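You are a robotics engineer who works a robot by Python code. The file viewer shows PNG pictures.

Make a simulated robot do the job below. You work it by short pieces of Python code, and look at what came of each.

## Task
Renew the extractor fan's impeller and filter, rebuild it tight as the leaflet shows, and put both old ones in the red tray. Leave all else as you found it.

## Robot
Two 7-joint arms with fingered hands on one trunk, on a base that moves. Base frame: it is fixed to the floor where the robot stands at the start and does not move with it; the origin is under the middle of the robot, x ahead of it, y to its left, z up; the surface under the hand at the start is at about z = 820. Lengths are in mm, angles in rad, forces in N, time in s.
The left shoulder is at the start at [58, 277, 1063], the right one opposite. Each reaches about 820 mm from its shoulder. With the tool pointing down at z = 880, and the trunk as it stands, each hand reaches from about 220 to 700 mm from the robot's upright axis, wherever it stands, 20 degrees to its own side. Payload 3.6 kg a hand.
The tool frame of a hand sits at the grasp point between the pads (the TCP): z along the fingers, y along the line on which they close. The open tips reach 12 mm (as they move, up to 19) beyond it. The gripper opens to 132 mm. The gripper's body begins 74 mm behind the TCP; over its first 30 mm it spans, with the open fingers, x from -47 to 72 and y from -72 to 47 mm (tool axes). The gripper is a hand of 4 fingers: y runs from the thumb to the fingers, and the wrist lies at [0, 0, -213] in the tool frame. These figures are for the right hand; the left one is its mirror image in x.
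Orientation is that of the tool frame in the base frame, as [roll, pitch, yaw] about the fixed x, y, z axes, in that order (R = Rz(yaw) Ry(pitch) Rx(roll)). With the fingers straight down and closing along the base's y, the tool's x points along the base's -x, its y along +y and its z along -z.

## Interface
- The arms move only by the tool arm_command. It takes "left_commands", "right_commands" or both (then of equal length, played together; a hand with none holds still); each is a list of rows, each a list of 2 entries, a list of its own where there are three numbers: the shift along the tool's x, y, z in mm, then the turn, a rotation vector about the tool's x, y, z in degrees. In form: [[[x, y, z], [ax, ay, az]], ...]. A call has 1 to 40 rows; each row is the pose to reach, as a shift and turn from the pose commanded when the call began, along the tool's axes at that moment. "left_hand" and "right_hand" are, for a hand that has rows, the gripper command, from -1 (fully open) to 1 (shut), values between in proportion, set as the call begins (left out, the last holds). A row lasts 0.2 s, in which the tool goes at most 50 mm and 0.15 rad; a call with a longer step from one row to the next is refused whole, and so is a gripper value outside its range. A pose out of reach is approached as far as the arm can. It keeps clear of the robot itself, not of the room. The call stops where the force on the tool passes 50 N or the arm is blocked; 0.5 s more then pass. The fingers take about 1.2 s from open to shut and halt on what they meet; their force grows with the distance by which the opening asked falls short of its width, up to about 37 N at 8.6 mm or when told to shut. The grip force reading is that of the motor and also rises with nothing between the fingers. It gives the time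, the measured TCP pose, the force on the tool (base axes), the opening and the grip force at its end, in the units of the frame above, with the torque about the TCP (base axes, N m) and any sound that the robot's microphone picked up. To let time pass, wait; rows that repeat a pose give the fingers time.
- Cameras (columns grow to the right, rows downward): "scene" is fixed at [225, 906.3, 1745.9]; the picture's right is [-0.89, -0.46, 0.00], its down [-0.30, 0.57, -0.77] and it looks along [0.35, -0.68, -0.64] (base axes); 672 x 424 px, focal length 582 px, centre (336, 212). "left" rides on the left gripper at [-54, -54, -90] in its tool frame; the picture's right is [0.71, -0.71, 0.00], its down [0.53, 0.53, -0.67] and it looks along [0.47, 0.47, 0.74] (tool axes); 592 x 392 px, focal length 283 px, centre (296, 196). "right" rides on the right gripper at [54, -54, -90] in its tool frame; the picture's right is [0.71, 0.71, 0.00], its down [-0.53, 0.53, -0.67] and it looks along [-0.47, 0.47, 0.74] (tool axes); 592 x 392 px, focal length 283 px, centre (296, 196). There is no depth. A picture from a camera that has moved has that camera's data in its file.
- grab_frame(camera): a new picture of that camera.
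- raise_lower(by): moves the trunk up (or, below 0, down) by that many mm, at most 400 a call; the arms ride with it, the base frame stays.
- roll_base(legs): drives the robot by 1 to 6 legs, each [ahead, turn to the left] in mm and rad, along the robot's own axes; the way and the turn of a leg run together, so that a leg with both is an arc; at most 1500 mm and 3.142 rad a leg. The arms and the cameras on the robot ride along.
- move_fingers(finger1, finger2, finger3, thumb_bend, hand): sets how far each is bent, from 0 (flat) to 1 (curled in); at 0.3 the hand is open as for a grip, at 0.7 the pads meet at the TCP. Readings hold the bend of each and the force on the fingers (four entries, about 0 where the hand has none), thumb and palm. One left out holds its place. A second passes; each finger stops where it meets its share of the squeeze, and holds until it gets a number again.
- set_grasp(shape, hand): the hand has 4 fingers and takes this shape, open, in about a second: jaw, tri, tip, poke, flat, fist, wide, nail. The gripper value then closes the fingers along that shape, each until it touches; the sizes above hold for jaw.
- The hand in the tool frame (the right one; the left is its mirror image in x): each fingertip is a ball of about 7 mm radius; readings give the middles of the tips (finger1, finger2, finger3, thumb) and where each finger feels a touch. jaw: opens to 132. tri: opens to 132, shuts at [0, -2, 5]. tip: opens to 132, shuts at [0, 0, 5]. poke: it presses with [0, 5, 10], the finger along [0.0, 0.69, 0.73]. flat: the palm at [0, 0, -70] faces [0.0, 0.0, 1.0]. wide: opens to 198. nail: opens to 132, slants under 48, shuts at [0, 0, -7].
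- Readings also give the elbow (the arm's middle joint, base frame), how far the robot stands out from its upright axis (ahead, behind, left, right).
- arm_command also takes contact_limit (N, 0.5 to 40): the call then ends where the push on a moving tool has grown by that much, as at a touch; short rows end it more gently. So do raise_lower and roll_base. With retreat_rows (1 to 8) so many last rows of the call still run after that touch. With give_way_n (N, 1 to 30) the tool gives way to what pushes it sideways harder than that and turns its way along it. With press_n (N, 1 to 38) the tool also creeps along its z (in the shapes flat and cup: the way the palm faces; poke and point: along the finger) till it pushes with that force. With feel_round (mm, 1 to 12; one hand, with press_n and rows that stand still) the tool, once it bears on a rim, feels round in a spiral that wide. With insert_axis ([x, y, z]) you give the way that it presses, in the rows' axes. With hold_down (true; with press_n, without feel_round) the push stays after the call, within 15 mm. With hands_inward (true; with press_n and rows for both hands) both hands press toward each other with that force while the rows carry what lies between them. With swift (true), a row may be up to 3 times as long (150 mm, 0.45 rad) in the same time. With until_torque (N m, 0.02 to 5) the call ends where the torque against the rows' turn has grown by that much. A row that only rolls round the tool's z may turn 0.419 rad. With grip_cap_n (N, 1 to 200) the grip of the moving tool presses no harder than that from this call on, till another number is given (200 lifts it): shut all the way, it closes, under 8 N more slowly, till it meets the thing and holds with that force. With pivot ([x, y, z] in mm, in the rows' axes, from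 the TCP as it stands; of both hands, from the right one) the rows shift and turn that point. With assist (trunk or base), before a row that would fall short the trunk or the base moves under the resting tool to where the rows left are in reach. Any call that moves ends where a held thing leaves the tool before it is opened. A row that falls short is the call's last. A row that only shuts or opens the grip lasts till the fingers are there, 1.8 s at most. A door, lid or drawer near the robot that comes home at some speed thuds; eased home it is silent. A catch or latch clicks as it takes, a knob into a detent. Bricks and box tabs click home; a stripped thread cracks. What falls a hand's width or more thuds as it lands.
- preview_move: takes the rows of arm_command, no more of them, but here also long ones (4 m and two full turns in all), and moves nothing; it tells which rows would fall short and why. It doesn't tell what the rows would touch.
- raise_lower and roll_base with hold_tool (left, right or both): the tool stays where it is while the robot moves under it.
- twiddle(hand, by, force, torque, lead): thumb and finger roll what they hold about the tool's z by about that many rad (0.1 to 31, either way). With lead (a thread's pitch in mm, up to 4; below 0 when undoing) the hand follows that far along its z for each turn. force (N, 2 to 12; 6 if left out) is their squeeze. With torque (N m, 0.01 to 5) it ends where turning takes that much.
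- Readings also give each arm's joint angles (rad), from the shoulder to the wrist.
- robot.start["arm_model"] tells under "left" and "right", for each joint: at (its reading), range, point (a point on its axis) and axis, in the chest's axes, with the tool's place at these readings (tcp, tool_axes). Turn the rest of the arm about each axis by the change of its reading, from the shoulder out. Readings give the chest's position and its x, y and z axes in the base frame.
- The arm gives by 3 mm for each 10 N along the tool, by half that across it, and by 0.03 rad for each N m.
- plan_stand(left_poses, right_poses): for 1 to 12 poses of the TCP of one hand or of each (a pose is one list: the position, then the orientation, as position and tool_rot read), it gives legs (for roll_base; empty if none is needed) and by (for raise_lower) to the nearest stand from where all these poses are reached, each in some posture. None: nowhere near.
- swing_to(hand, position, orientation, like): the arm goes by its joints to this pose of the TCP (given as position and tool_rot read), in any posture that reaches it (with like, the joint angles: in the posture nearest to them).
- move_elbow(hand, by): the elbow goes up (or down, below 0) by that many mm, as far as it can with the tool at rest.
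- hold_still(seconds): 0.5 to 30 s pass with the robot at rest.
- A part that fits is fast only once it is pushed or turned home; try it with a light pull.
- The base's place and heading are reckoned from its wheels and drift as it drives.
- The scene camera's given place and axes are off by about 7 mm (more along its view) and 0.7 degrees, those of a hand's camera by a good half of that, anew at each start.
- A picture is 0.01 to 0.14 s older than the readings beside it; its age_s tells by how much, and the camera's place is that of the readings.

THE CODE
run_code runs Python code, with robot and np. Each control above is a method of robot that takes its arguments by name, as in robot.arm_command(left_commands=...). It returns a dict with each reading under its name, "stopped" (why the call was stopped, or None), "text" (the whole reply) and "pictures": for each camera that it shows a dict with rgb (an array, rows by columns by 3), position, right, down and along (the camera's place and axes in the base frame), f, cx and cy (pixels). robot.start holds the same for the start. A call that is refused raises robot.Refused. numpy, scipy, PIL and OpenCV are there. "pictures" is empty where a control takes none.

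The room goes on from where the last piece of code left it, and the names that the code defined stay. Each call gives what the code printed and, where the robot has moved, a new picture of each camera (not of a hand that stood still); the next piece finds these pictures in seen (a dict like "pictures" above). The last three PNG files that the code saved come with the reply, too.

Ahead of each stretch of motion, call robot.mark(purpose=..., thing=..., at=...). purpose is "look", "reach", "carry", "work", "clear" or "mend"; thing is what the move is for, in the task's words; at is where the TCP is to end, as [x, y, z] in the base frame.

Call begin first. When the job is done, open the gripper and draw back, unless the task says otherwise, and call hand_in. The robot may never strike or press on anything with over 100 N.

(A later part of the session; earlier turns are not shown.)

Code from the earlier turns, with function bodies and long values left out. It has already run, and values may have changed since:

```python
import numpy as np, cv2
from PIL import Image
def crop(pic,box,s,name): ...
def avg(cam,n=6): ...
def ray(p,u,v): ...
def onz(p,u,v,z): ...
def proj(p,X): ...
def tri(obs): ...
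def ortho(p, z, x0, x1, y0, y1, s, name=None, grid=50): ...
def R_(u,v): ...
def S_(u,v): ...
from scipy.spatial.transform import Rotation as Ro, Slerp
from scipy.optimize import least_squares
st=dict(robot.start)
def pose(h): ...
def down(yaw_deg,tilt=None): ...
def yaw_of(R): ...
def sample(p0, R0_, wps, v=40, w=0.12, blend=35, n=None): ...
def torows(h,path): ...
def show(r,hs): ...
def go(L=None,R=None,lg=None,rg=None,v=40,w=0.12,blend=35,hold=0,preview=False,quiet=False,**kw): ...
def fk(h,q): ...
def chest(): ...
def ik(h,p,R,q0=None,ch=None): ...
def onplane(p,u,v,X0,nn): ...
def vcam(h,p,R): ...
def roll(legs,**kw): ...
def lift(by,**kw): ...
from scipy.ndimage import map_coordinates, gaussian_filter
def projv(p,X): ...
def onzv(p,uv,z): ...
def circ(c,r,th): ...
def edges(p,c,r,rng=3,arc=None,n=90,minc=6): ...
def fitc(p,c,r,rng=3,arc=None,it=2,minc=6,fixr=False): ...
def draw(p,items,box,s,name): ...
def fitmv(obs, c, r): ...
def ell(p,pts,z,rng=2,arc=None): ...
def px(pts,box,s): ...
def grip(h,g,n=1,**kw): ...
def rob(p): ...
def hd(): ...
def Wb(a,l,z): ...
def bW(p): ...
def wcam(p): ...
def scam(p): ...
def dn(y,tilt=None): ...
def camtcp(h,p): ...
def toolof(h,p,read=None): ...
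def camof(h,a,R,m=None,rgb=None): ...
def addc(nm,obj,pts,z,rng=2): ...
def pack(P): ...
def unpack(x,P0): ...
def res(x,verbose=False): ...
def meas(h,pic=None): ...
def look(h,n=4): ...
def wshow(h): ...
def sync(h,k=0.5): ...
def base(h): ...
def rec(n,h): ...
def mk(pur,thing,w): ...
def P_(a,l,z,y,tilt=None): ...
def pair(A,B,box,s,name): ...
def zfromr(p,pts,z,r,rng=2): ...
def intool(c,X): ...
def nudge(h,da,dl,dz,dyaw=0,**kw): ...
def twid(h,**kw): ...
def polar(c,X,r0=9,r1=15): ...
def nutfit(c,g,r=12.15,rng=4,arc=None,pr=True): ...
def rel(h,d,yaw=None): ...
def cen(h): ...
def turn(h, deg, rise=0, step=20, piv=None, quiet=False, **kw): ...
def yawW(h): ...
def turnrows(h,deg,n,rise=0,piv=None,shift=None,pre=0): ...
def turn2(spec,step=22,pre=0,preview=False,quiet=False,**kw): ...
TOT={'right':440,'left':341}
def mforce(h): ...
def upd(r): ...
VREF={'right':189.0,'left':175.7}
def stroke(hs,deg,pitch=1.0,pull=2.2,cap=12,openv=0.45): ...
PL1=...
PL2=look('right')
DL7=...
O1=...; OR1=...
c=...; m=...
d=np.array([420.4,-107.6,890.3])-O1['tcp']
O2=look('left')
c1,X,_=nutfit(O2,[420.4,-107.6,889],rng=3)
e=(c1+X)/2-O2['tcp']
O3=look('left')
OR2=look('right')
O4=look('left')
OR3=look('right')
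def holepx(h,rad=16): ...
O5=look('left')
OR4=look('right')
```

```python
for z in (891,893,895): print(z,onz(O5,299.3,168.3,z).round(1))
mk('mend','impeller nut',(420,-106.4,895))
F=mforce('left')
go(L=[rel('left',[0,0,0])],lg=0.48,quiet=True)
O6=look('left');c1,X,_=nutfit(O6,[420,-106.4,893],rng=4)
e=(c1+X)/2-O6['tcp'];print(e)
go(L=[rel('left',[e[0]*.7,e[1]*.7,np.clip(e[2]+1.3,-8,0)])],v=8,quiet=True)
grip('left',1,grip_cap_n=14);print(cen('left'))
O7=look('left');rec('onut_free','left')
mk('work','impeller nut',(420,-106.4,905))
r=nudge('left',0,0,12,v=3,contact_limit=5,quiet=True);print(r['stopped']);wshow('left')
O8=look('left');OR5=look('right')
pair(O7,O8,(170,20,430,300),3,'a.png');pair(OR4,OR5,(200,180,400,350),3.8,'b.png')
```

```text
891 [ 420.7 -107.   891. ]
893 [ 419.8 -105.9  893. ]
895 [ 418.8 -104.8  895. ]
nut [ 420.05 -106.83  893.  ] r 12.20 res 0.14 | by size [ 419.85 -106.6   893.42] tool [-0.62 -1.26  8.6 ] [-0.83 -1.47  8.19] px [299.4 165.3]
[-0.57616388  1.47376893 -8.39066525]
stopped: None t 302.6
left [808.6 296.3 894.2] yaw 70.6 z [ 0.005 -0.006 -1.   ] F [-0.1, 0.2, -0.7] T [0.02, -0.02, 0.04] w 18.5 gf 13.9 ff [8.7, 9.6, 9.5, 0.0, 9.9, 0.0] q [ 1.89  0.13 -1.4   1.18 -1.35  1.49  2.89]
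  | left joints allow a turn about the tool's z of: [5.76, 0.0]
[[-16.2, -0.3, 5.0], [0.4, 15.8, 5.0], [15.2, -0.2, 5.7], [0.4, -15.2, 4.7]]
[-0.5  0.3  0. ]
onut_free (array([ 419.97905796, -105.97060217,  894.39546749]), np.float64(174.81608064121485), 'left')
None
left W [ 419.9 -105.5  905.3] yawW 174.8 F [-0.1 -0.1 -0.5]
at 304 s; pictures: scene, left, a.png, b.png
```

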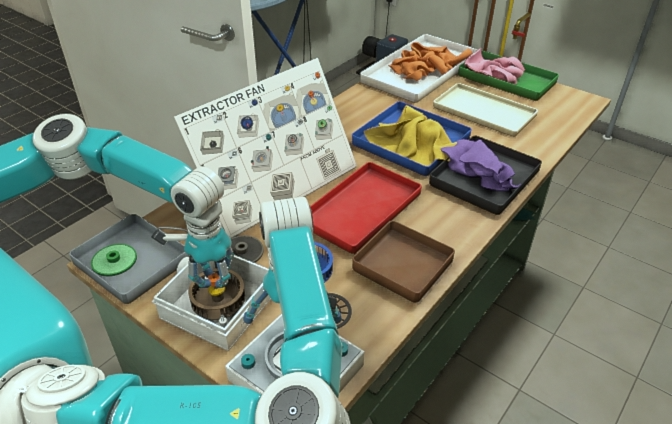

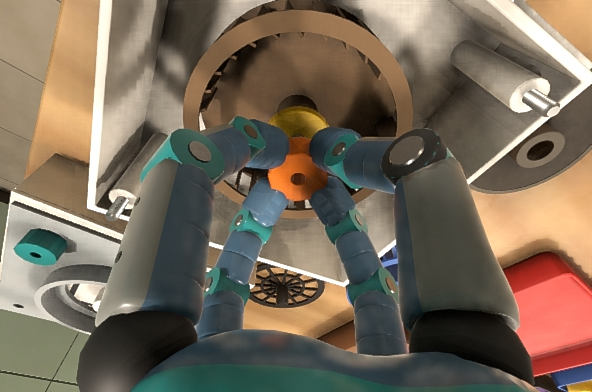

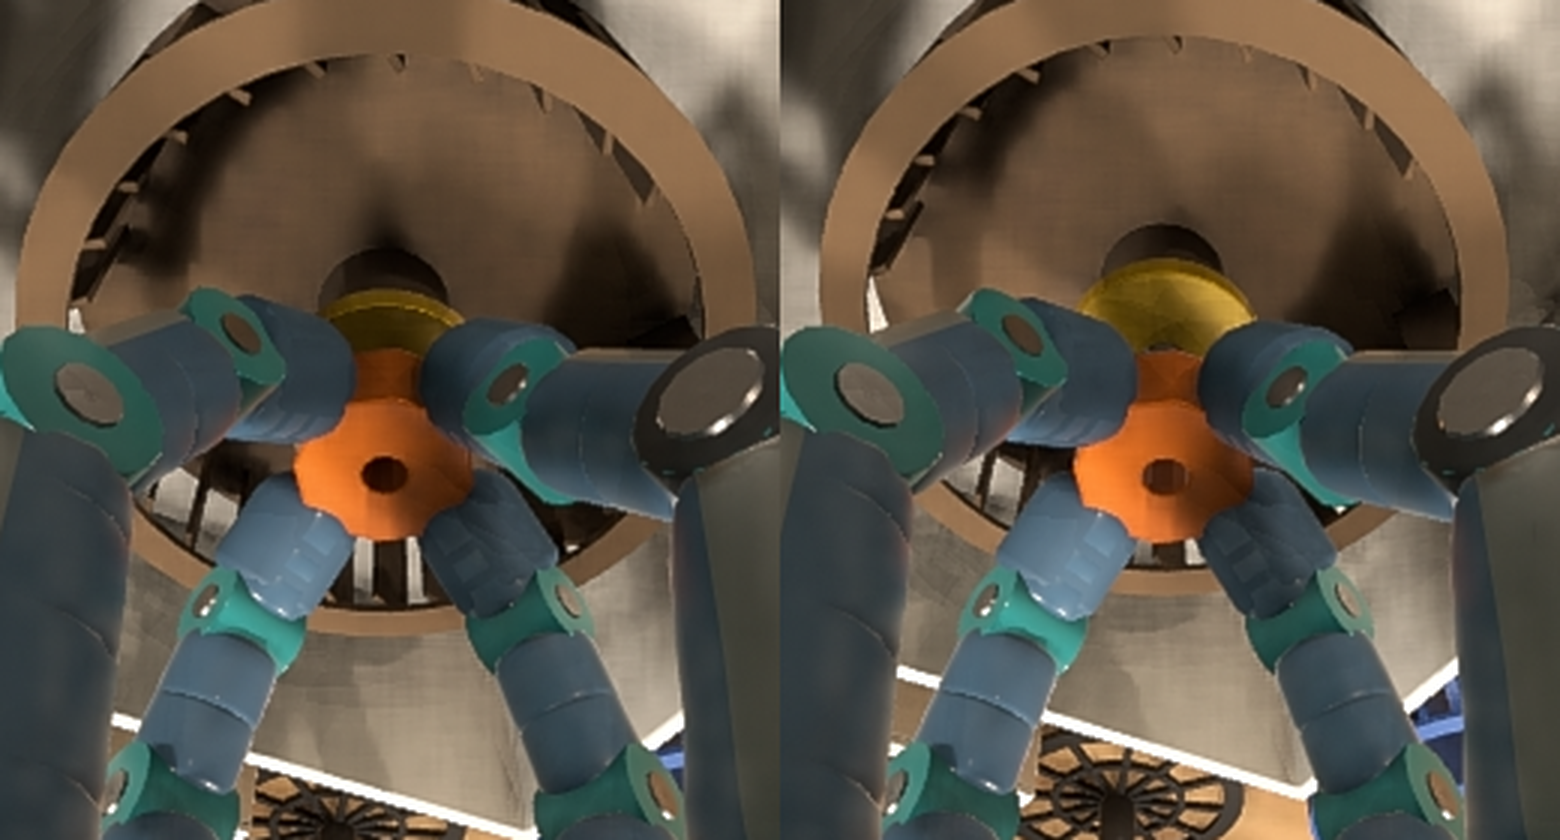

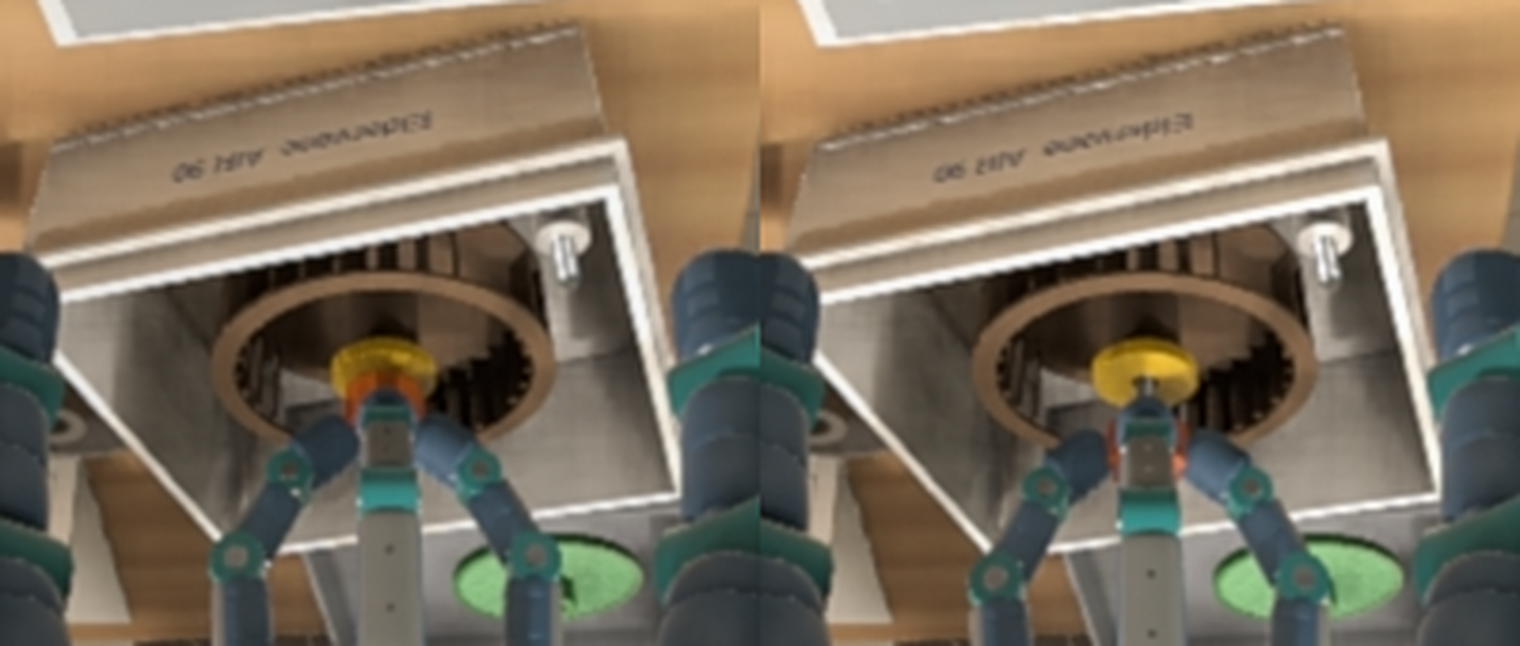

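```python
WL=[P_(420,-104,940,173),P_(405,-20,975,160),P_(385,140,985,142)]
t=go(L=WL,preview=True)
if 'every row' in t:
    mk('carry','impeller nut',(385,140,985))
    go(L=WL,v=35,blend=25,quiet=True)
    mk('reach','old impeller',(420.4,-104.7,945))
    go(R=[P_(418,-150,968,34),P_(420.4,-104.7,945,32)],rg=-0.88,v=35,quiet=True);sync('right');wshow('right');print(st['right_grip_width'])
    I1=look('right');IL1=look('left')
    crop(I1,(0,0,592,392),2.5,'a.png')
```

```text
every row is in reach
left fingertips at the last pose, as now bent (base frame): [[1069.0, 279.0, 979.0], [1046.0, 282.0, 979.0], [1044.0, 260.0, 979.0], [1065.0, 257.0, 979.0]]
right W [ 421.4 -105.   946.4] yawW 31.7 F [0.2 0.9 0. ]
123.8
at 309 s; pictures: scene, right, left, a.png
```

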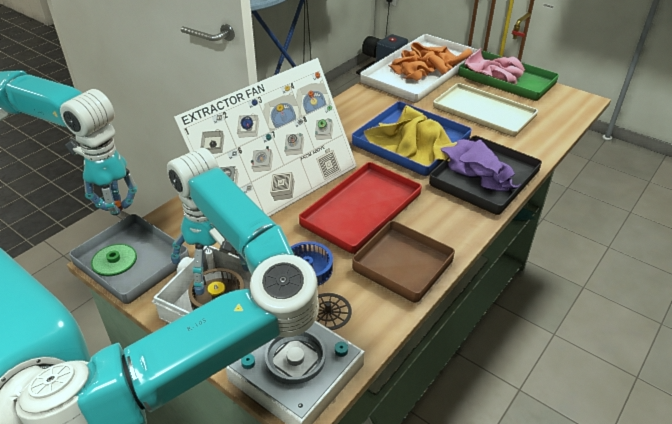

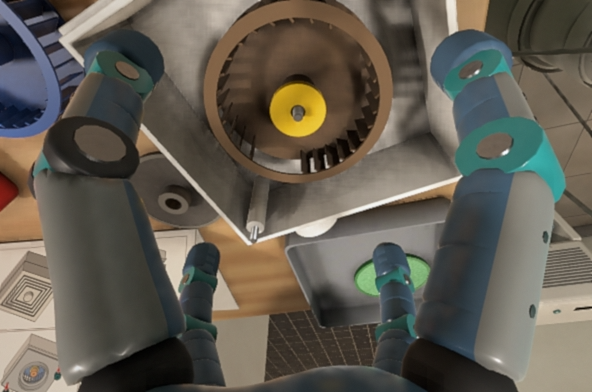

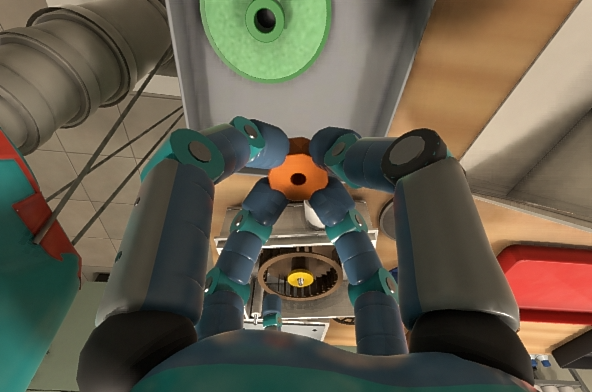

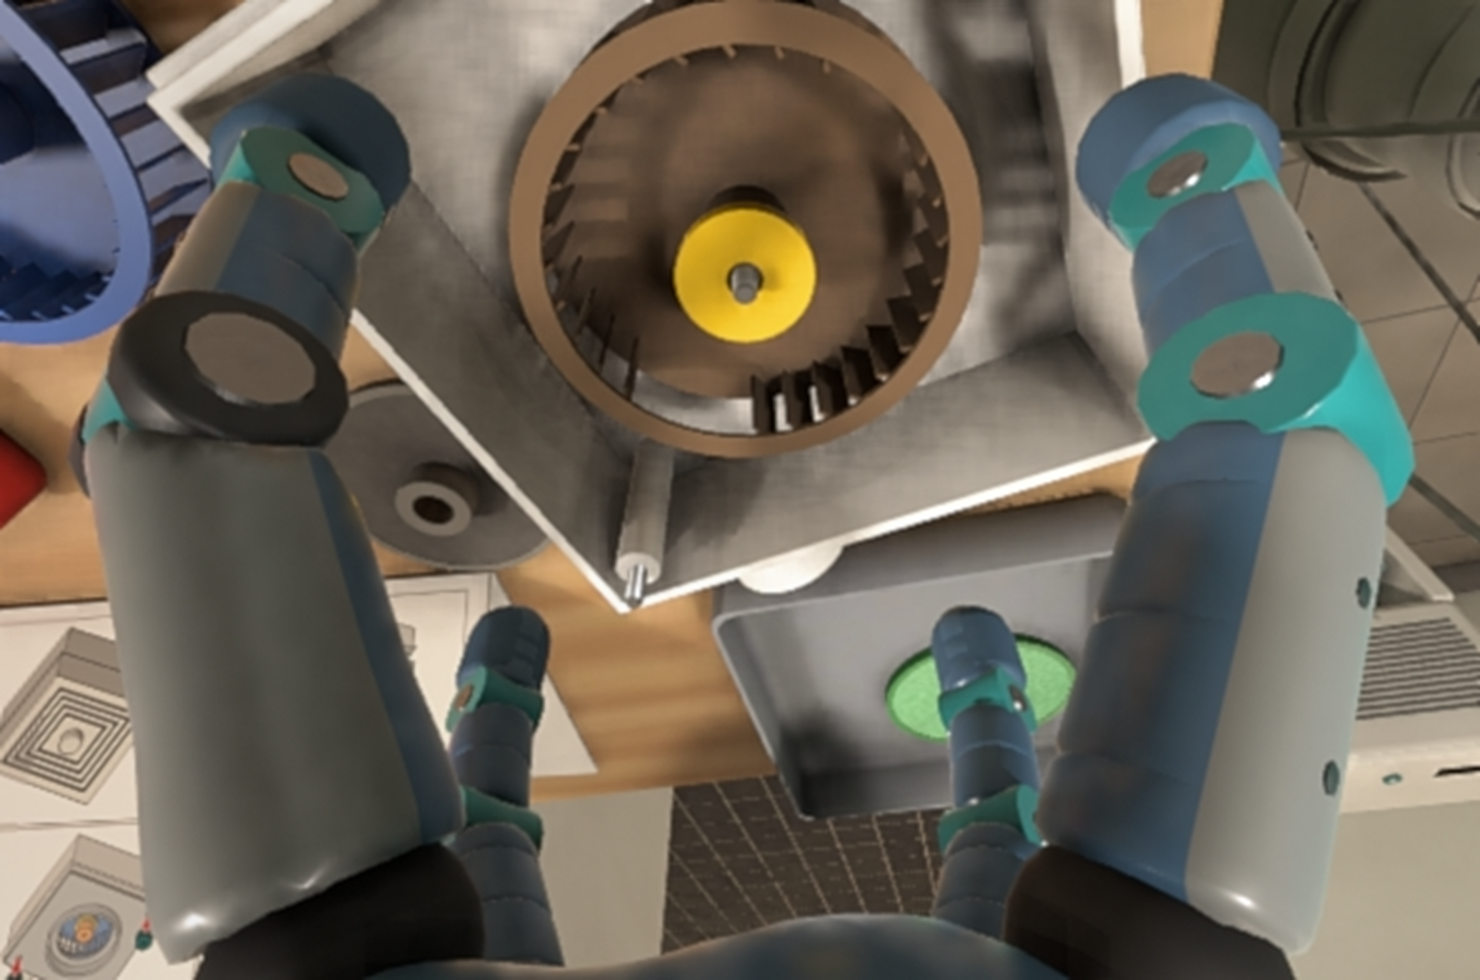

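```python
c,E,m=zfromr(I1,px([(510,230),(981,230),(745,457),(600,55)],(0,0),2.5),875,54.7);print('rim',c,m,intool(I1,c))
for z in (876,878):
    cw,r,E,m=ell(I1,px([(674,272),(816,272),(745,207),(745,342)],(0,0),2.5),z);print('washer',cw,r,m)
a=ortho(I1,874,330,510,-195,-15,4.3,None,0);b=ortho(O1,874,330,510,-198,-18,4.3,None,0)
for im in(a,b):
    for k in range(4):
        t=np.radians(32+90*k);cv2.circle(im,(int((90-68*np.sin(t))*4.3),int((90-68*np.cos(t))*4.3)),int(9*4.3),(0,255,0),1)
Image.fromarray(np.hstack([a,b])).save('a.png')
crop(I1,(265,75,330,140),12,'b.png')
```

```text
rim [ 419.45200906 -106.20281301  877.94937163] 0.10894260936871447 [2.41083907e+00 4.07878355e-03 6.84702264e+01]
washer [ 419.81146571 -104.80447354  876.        ] 16.84494958130116 0.057237638882156716
washer [ 419.60303682 -105.73144441  878.        ] 16.63469654009597 0.0563652716304599
at 309 s; pictures: a.png, b.png
```

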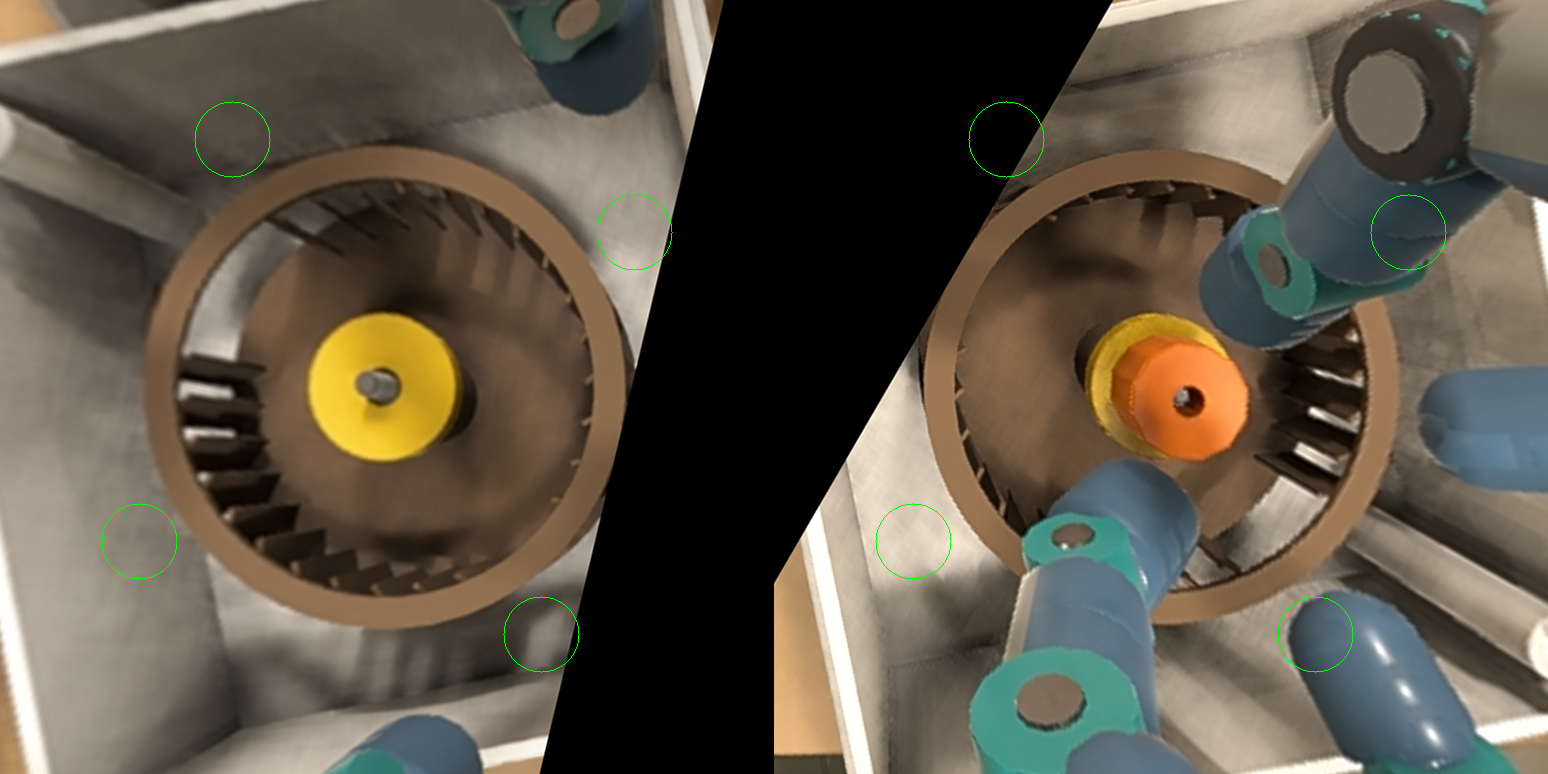

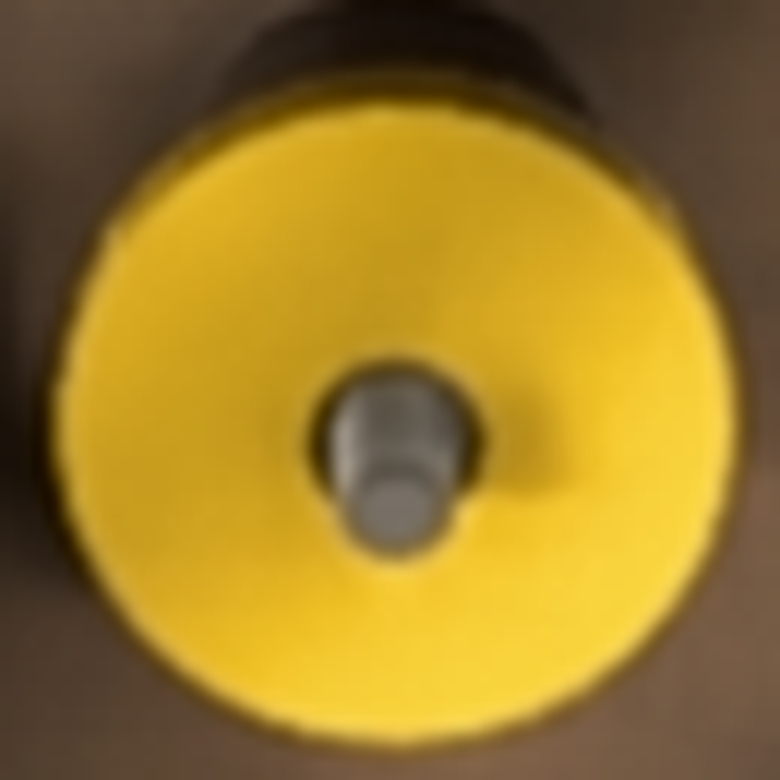

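```python
ct=camof('right',np.zeros(3),Ro.identity())
for nm,u,v,y in (('distal joint',1177,175,-6),('mid joint',1237,362,-8),('outer knuckle',1412,465,-7),('outer knuckle2',1400,430,7),('tip outer',1281,150,0),('upper',1345,850,-8)):
    print(nm,onplane(ct,u/2.5,v/2.5,np.array([0,y,0.]),np.array([0,1.,0])).round(1))
print(st['right_fingertips'])
for n,(u,v) in dict(B=(625,608),fr=(153,100),l=(1150,440)).items(): print(n,onz(I1,u/2.5,v/2.5,889).round(1))
ortho(I1,889,310,530,-215,5,4,'a.png',10)
```

```text
distal joint [ 68.2  -6.  -16.6]
mid joint [ 60.5  -8.  -44.9]
outer knuckle [ 63.2  -7.  -58.2]
outer knuckle2 [ 67.1   7.  -45.3]
tip outer [ 76.8   0.  -15. ]
upper [ 49.7  -8.  -76.1]
[[68.7, 0.1, 5.0], [-0.3, 69.2, 5.7], [-68.9, -0.7, 4.9], [0.6, -69.2, 4.8]]
B [482.9  -8.4 889. ]
fr [ 518.1 -171.3  889. ]
l [325.  -42.8 889. ]
at 309 s; pictures: a.png
```

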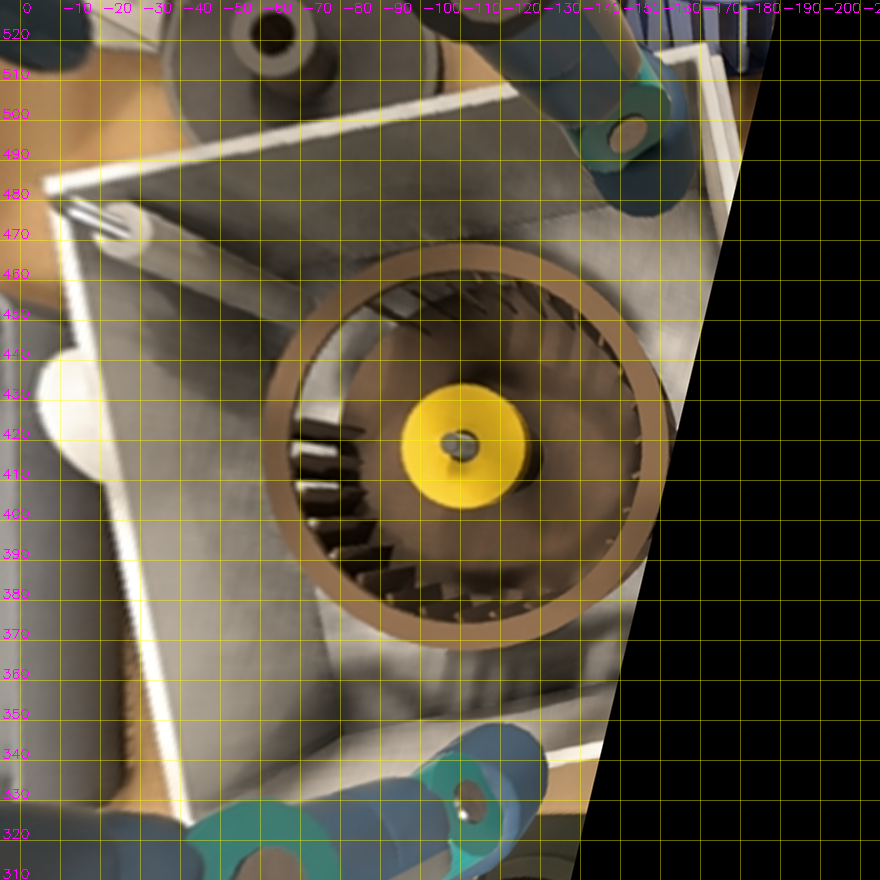

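```python
mk('reach','old impeller',(419.8,-105.3,869))
go(R=[rel('right',[-1.7,-0.4,-38],25)],v=20,quiet=True)
r=nudge('right',0,0,-38.5,v=6,contact_limit=5,quiet=True);print(r['stopped']);wshow('right')
I2=look('right')
c,E,m=zfromr(I2,px([(383,410),(1101,410),(742,127),(742,688)],(0,0),2.5),877,54.7,rng=5);print('rim',c,m,intool(I2,c))
crop(I2,(0,0,592,392),2.5,'a.png')
```

```text
None
right W [ 420.3 -103.9  869.2] yawW 25.0 F [0.8 1.  0. ]
rim [ 419.7507274  -105.17779403  877.75396309] 0.07194650817717019 [ 1.0036174  -0.94446252 -8.5185593 ]
at 312 s; pictures: scene, right, a.png
```

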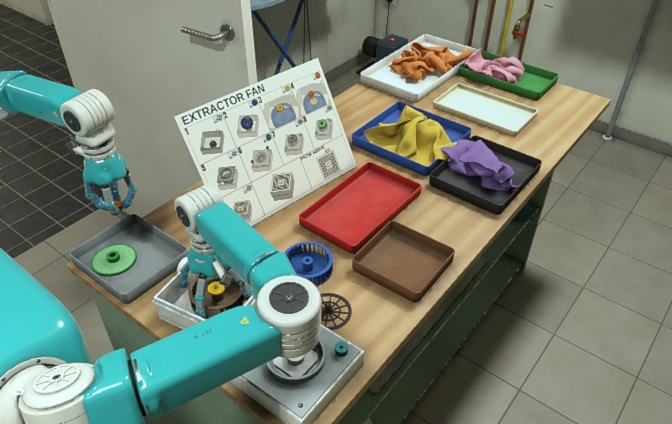

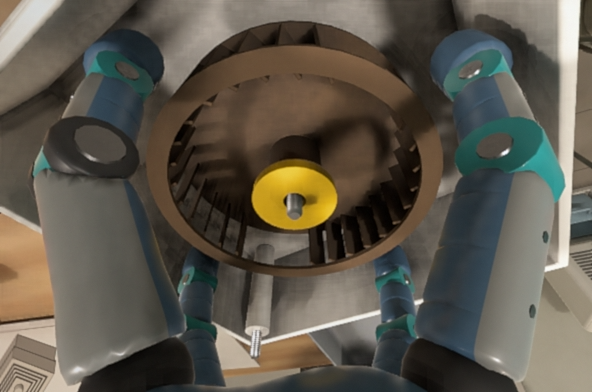

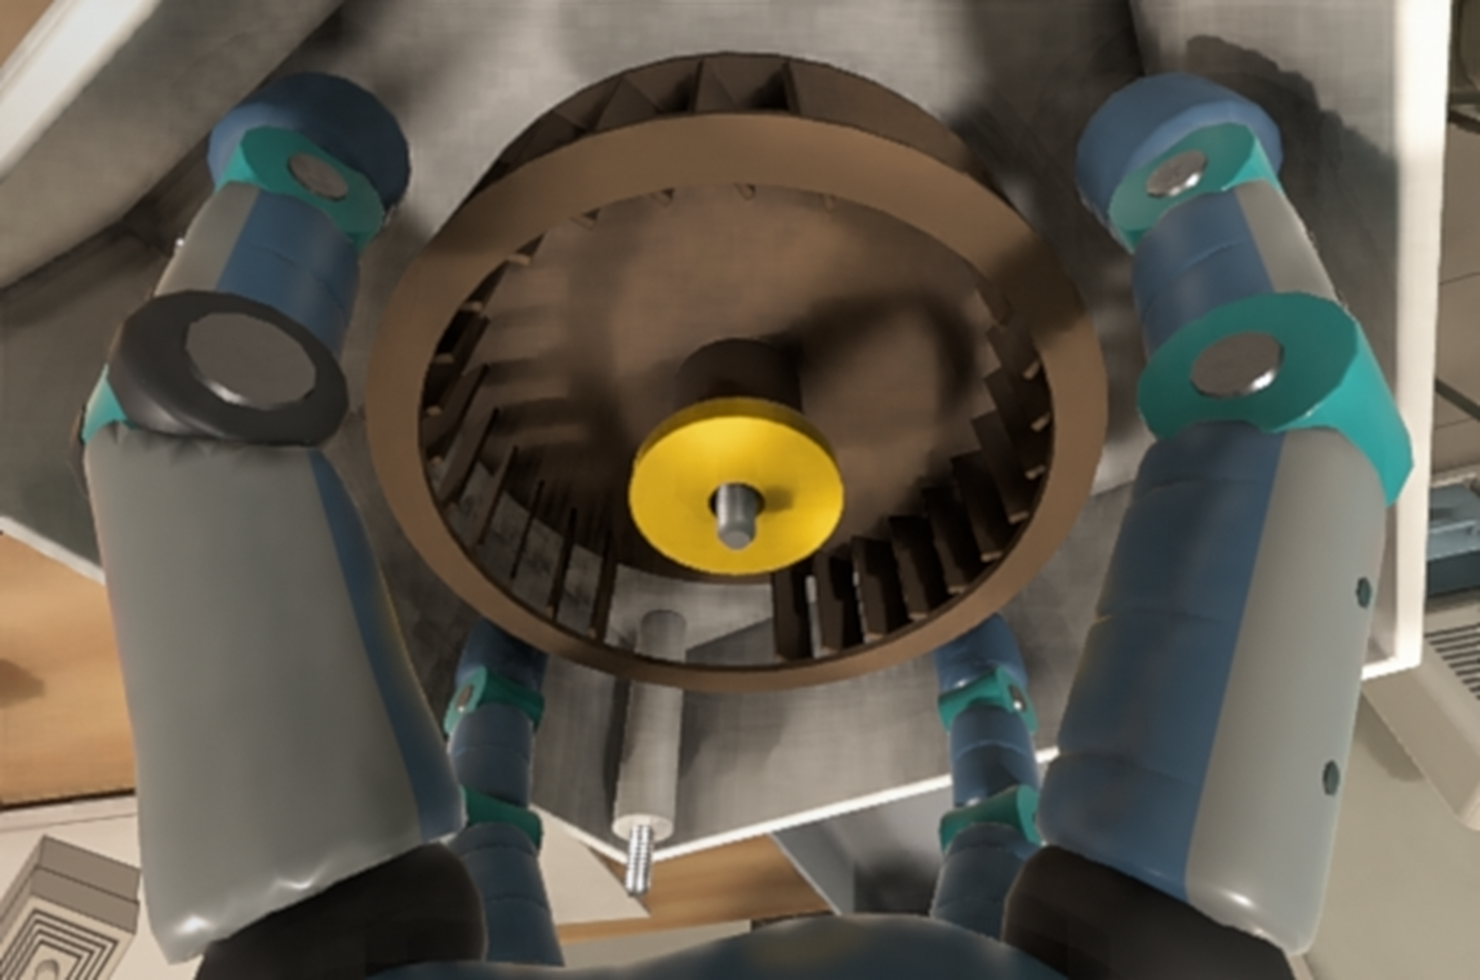

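```python
go(R=[rel('right',[-0.5,-1.0,0])],rg=1,grip_cap_n=18,hold=4,quiet=True);wshow('right');print(st['right_fingertips'],st['right_finger forces'],st['right_grip_width'])
rec('imp_on','right');I3=look('right')
mk('work','old impeller',(419.8,-105,890))
r=nudge('right',0,0,20,v=4,contact_limit=14,hold=2,quiet=True);print(r['stopped'],mforce('right'),[l for l in r['text'].split('\n') if 'heard' in l]);wshow('right');print(st['right_fingertips'])
I4=look('right')
pair(I3,I4,(130,0,470,380),2.3,'a.png')
```

```text
right W [ 419.7 -105.4  867.8] yawW 25.0 F [-0.3  0.   0.4]
[[56.4, 0.0, 5.5], [0.1, 55.2, 5.9], [-57.7, -0.6, 6.2], [-0.2, -59.0, 5.7]] [16.1, 16.3, 16.3, 0.0, 17.8, 0.0] 100.6
imp_on (array([ 419.67551266, -105.41615557,  867.84955447]), np.float64(25.047472400819032), 'right')
None [-0.1315943   0.19360511 -0.51      ] []
right W [ 420.  -105.7  888.9] yawW 25.0 F [ 0.5  0.5 -0.5]
[[56.4, 0.0, 5.5], [0.1, 55.2, 5.9], [-57.7, -0.6, 6.2], [-0.2, -59.0, 5.7]]
at 316 s; pictures: scene, right, a.png
```

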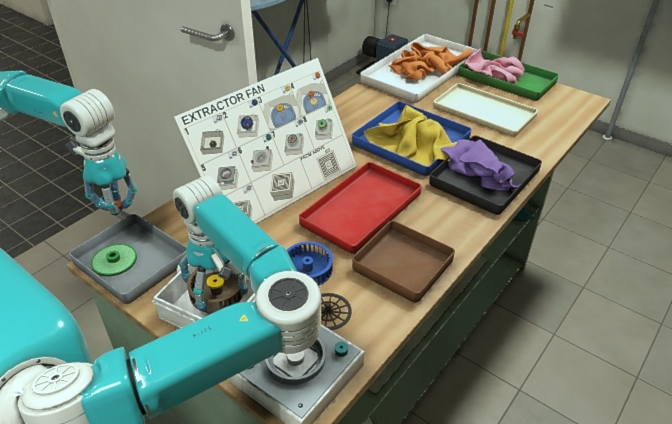

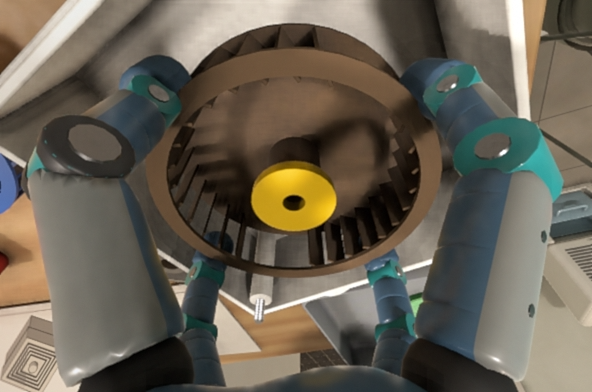

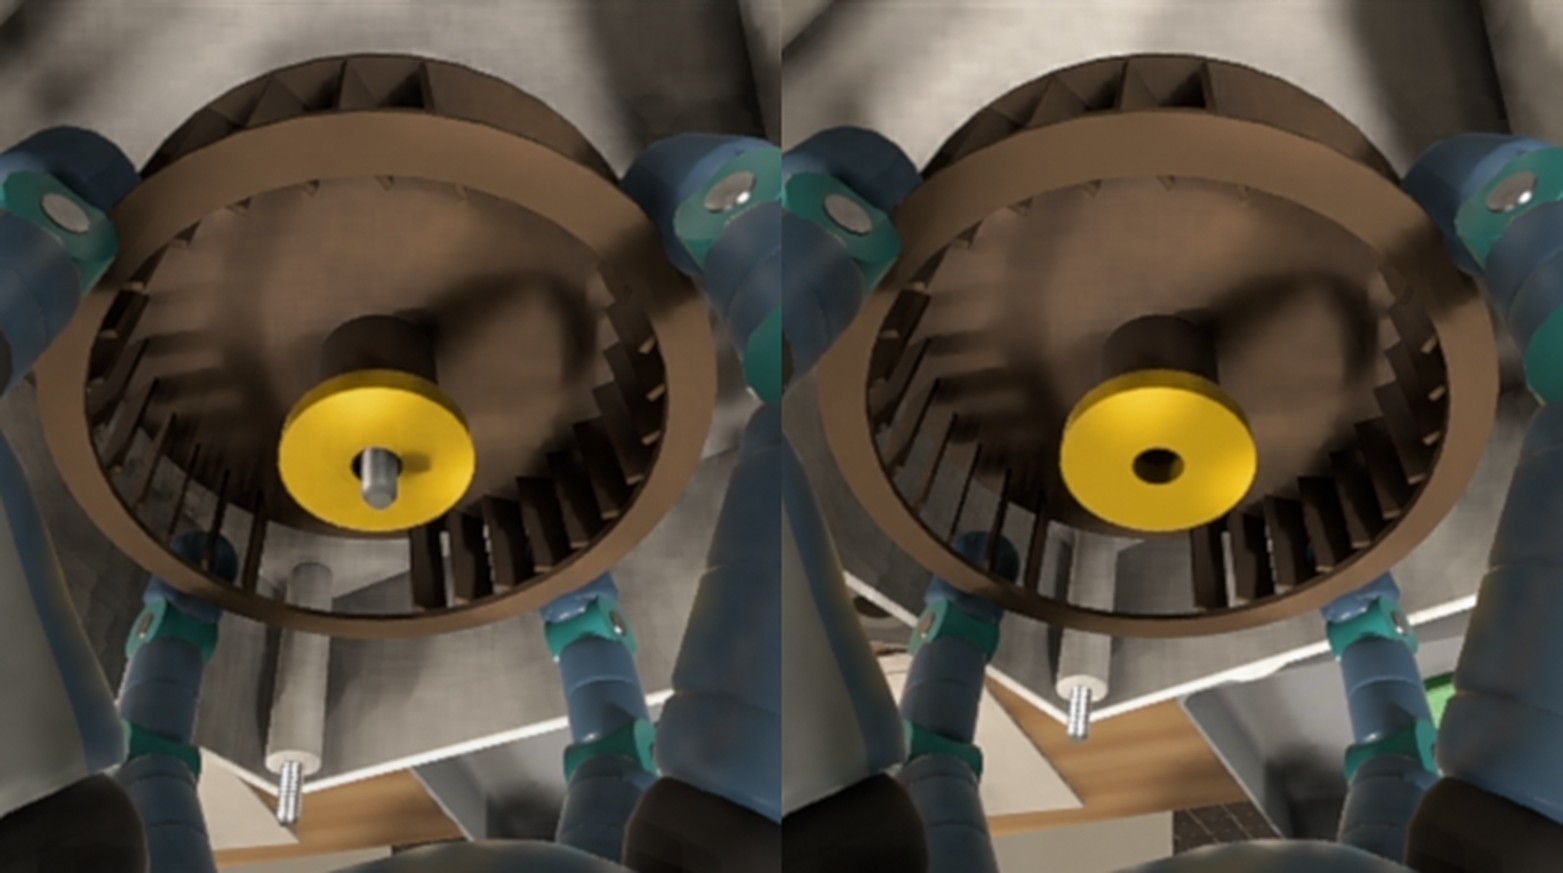

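```python
mk('carry','old impeller',(612,-376,849))
r=nudge('right',0,0,31,v=8,contact_limit=8,quiet=True);print(r['stopped']);wshow('right')
I5=look('right');IL2=look('left')
if r['stopped'] is None:
    W=[P_(420,-106,955,25),P_(612,-376,945,25),P_(612,-376,862,25)]
    t=go(R=W,preview=True,v=22,blend=18)
    if 'every row' in t:
        go(R=W,v=22,blend=18,quiet=True);wshow('right')
        I6=look('right');IL3=look('left');S10=avg('scene',3)
        crop(IL3,(230,220,370,340),8,'a.png');ortho(I6,820,500,740,-480,-240,3.5,'b.png',20)
```

```text
None
right W [ 420.2 -104.6  919.3] yawW 25.0 F [ 0.4  0.3 -0.8]
every row is in reach
right fingertips at the last pose, as now bent (base frame): [[490.0, 231.0, 856.0], [554.0, 186.0, 855.0], [511.0, 119.0, 855.0], [442.0, 164.0, 855.0]]
right W [ 613.1 -375.   861.7] yawW 25.1 F [-0.3  0.7 -0.5]
at 323 s; pictures: scene, right, a.png, b.png
```

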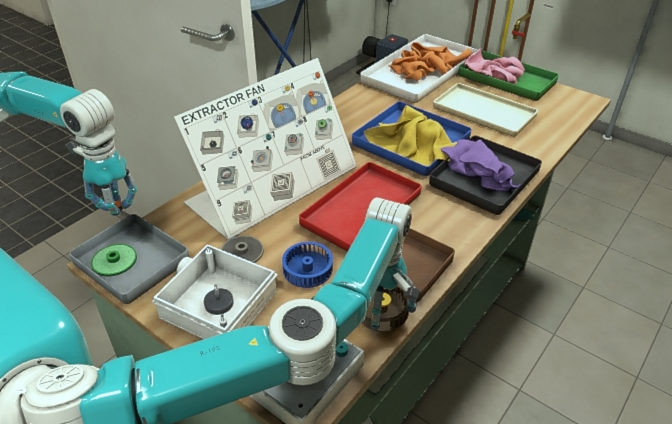

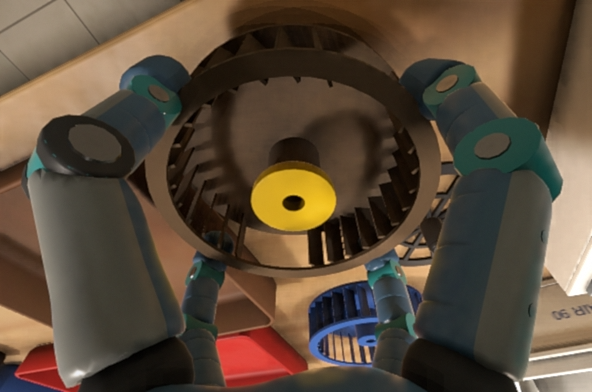

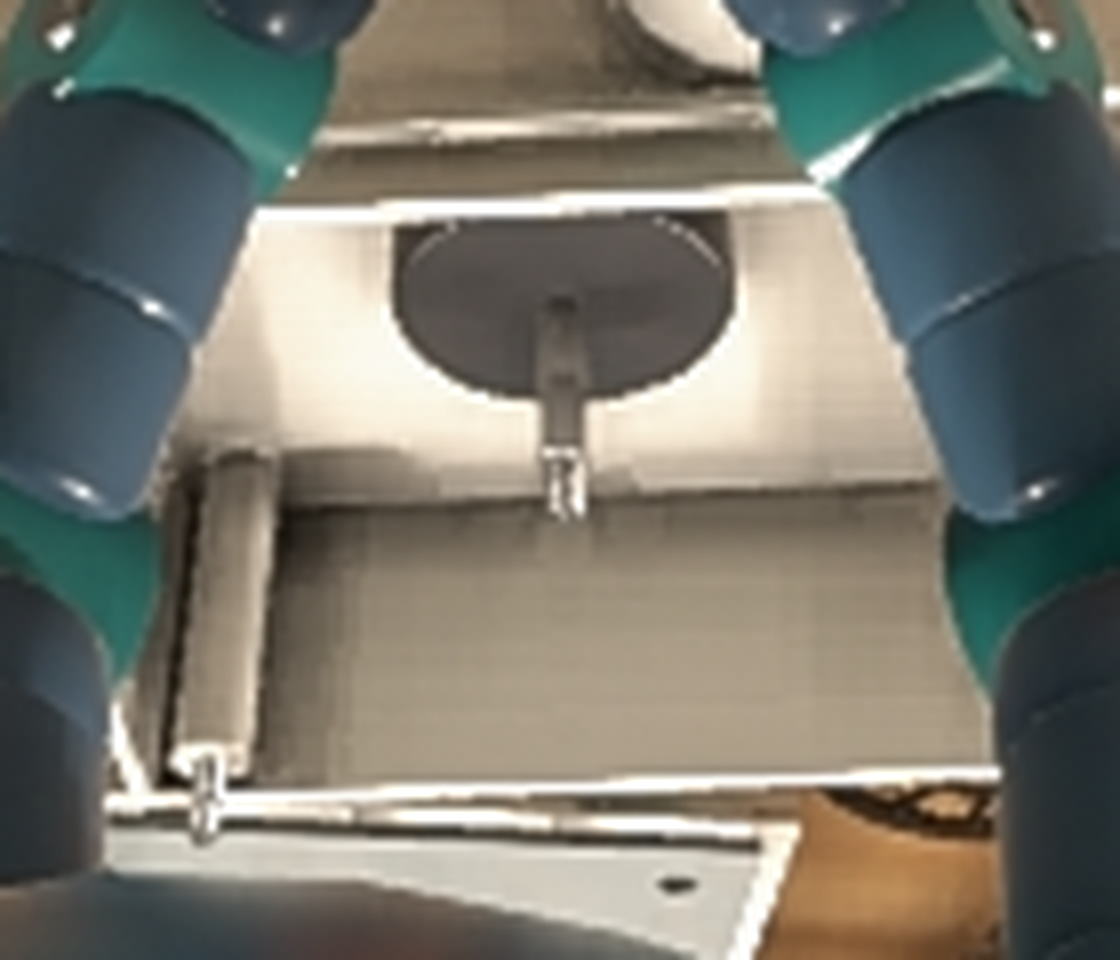

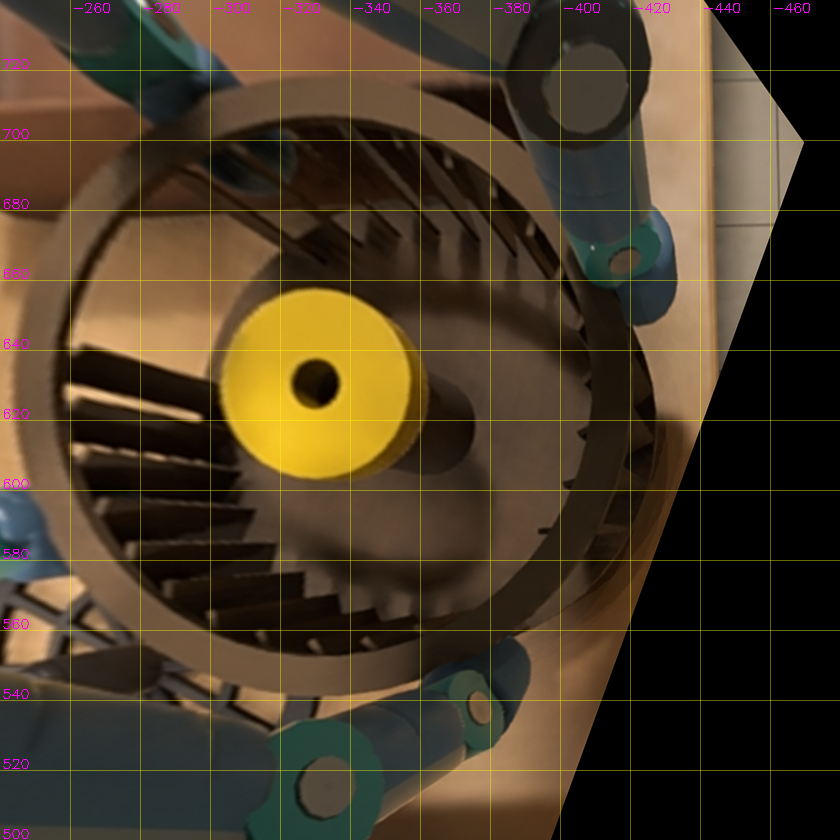

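```python
go(R=[P_(608,-380,856,42)],v=10,w=0.1,quiet=True)
r=go(R=[P_(608,-380,840,42)],v=4,contact_limit=2.5,quiet=True);print(r['stopped']);wshow('right')
rec('oldimp','right');I7=look('right')
mk('clear','old impeller',(608,-380,905))
grip('right',-0.88)
I8=look('right')
W=[P_(608,-380,905,42),P_(613,-176,915,45)]
t=go(R=W,preview=True,v=30,blend=15)
if 'every row' in t:
    mk('reach','new impeller',(613,-176,915))
    go(R=[P_(608,-380,880,42)]+W,v=30,blend=15,quiet=True);sync('right');wshow('right')
    J1=look('right')
    c,E,m=zfromr(J1,projv(J1,circ([613,-176,856],54.7,np.radians([0,90,180,60]))),856,54.7,rng=5);print('rim',c,m,intool(J1,c))
```

```text
stopped in row 6 (right hand): the force on the tool changed by as much as was asked; the commanded pose now lies on the row's line, as far along as the tool got
right W [ 609.4 -380.   847.5] yawW 42.1 F [ 0.4 -0.4  0.8]
oldimp (array([ 609.43143892, -380.01880805,  847.52838612]), np.float64(42.0521149321315), 'right')
stopped: None t 328.2
right [498.1 180.2 844.5] yaw -62.2 z [ 0.002 -0.002 -1.   ] F [0.7, -1.1, 0.2] T [0.0, 0.01, 0.03] w 124.8 gf 0.0 ff [0.0, 0.1, 0.0, 0.0, 0.1, 0.0] q [ 1.39  0.92 -1.16  0.94  1.54 -1.57 -2.  ]
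  | right joints allow a turn about the tool's z of: [4.887, -0.873]
[[69.3, 0.2, 5.3], [0.9, 69.4, 6.1], [-69.5, -0.1, 6.4], [0.1, -67.8, 4.7]]
every row is in reach
right fingertips at the last pose, as now bent (base frame): [[658.0, 186.0, 911.0], [752.0, 162.0, 910.0], [728.0, 67.0, 910.0], [635.0, 92.0, 911.0]]
right W [ 613.6 -176.7  915.7] yawW 45.0 F [-0.8 -0.3 -0.8]
rim [ 613.61881808 -176.07546925  855.39732202] 0.10205949253076341 [-0.30457658  0.51718037 60.33906652]
at 331 s; pictures: scene, right
```

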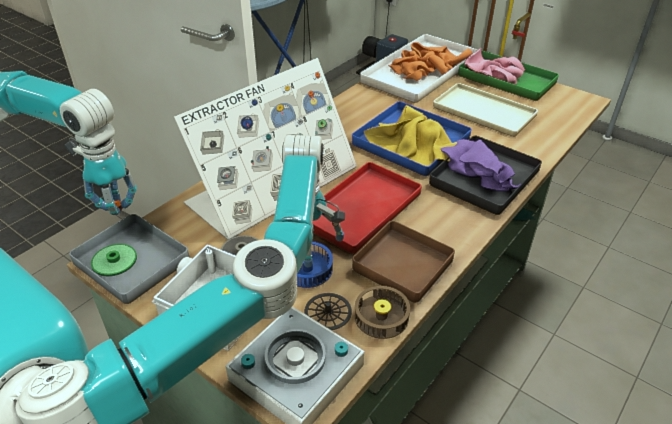

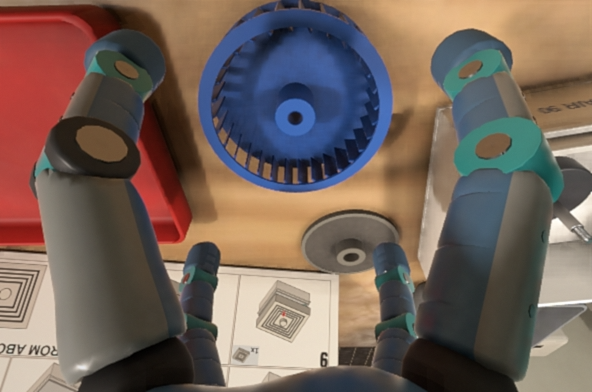

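```python
d=c-J1['tcp']
mk('reach','new impeller',(613.6,-176,847))
go(R=[rel('right',[d[0],d[1],-30]),rel('right',[d[0],d[1],d[2]-8.5])],v=20,blend=10,quiet=True);wshow('right')
grip('right',1,n=3,grip_cap_n=18);print(cen('right'))
J2=look('right')
W=[P_(613.5,-176,945,45),P_(420,-105.3,950,25),P_(420,-105.3,924,25)]
t=go(R=W,preview=True,v=28,blend=15)
if 'every row' in t:
    mk('carry','new impeller',(420,-105.3,924))
    go(R=W,v=28,blend=15,hold=1,quiet=True);sync('right');wshow('right');print(cen('right'))
    J3=look('right');JL1=look('left')
    pair(I5,J3,(100,0,500,380),1.9,'a.png');pair(IL2,JL1,(230,220,370,340),5.5,'b.png')
```

```text
right W [ 612.1 -176.5  847. ] yawW 44.9 F [-0.1 -0.   0.1]
stopped: None t 334.3
right [693.8 127.2 846.2] yaw -59.3 z [ 0.004 -0.005 -1.   ] F [-0.7, 0.7, -0.4] T [0.01, 0.04, 0.0] w 104.3 gf 18.1 ff [7.9, 8.6, 8.1, 0.0, 9.5, 0.0] q [ 1.51  0.56 -1.19  0.92  1.5  -1.58 -1.7 ]
  | right joints allow a turn about the tool's z of: [4.712, -1.222]
[[56.8, -0.2, 6.1], [-0.7, 55.0, 6.3], [-59.4, 0.0, 6.3], [-0.3, -58.2, 4.9]]
[-1.3 -1.6  0. ]
every row is in reach
right fingertips at the last pose, as now bent (base frame): [[799.0, 352.0, 918.0], [863.0, 307.0, 918.0], [820.0, 239.0, 918.0], [751.0, 286.0, 919.0]]
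right W [ 419.1 -105.   925.1] yawW 25.2 F [ 0.   0.  -0.1]
[-1.9 -1.6  0. ]
at 338 s; pictures: scene, right, a.png, b.png
```

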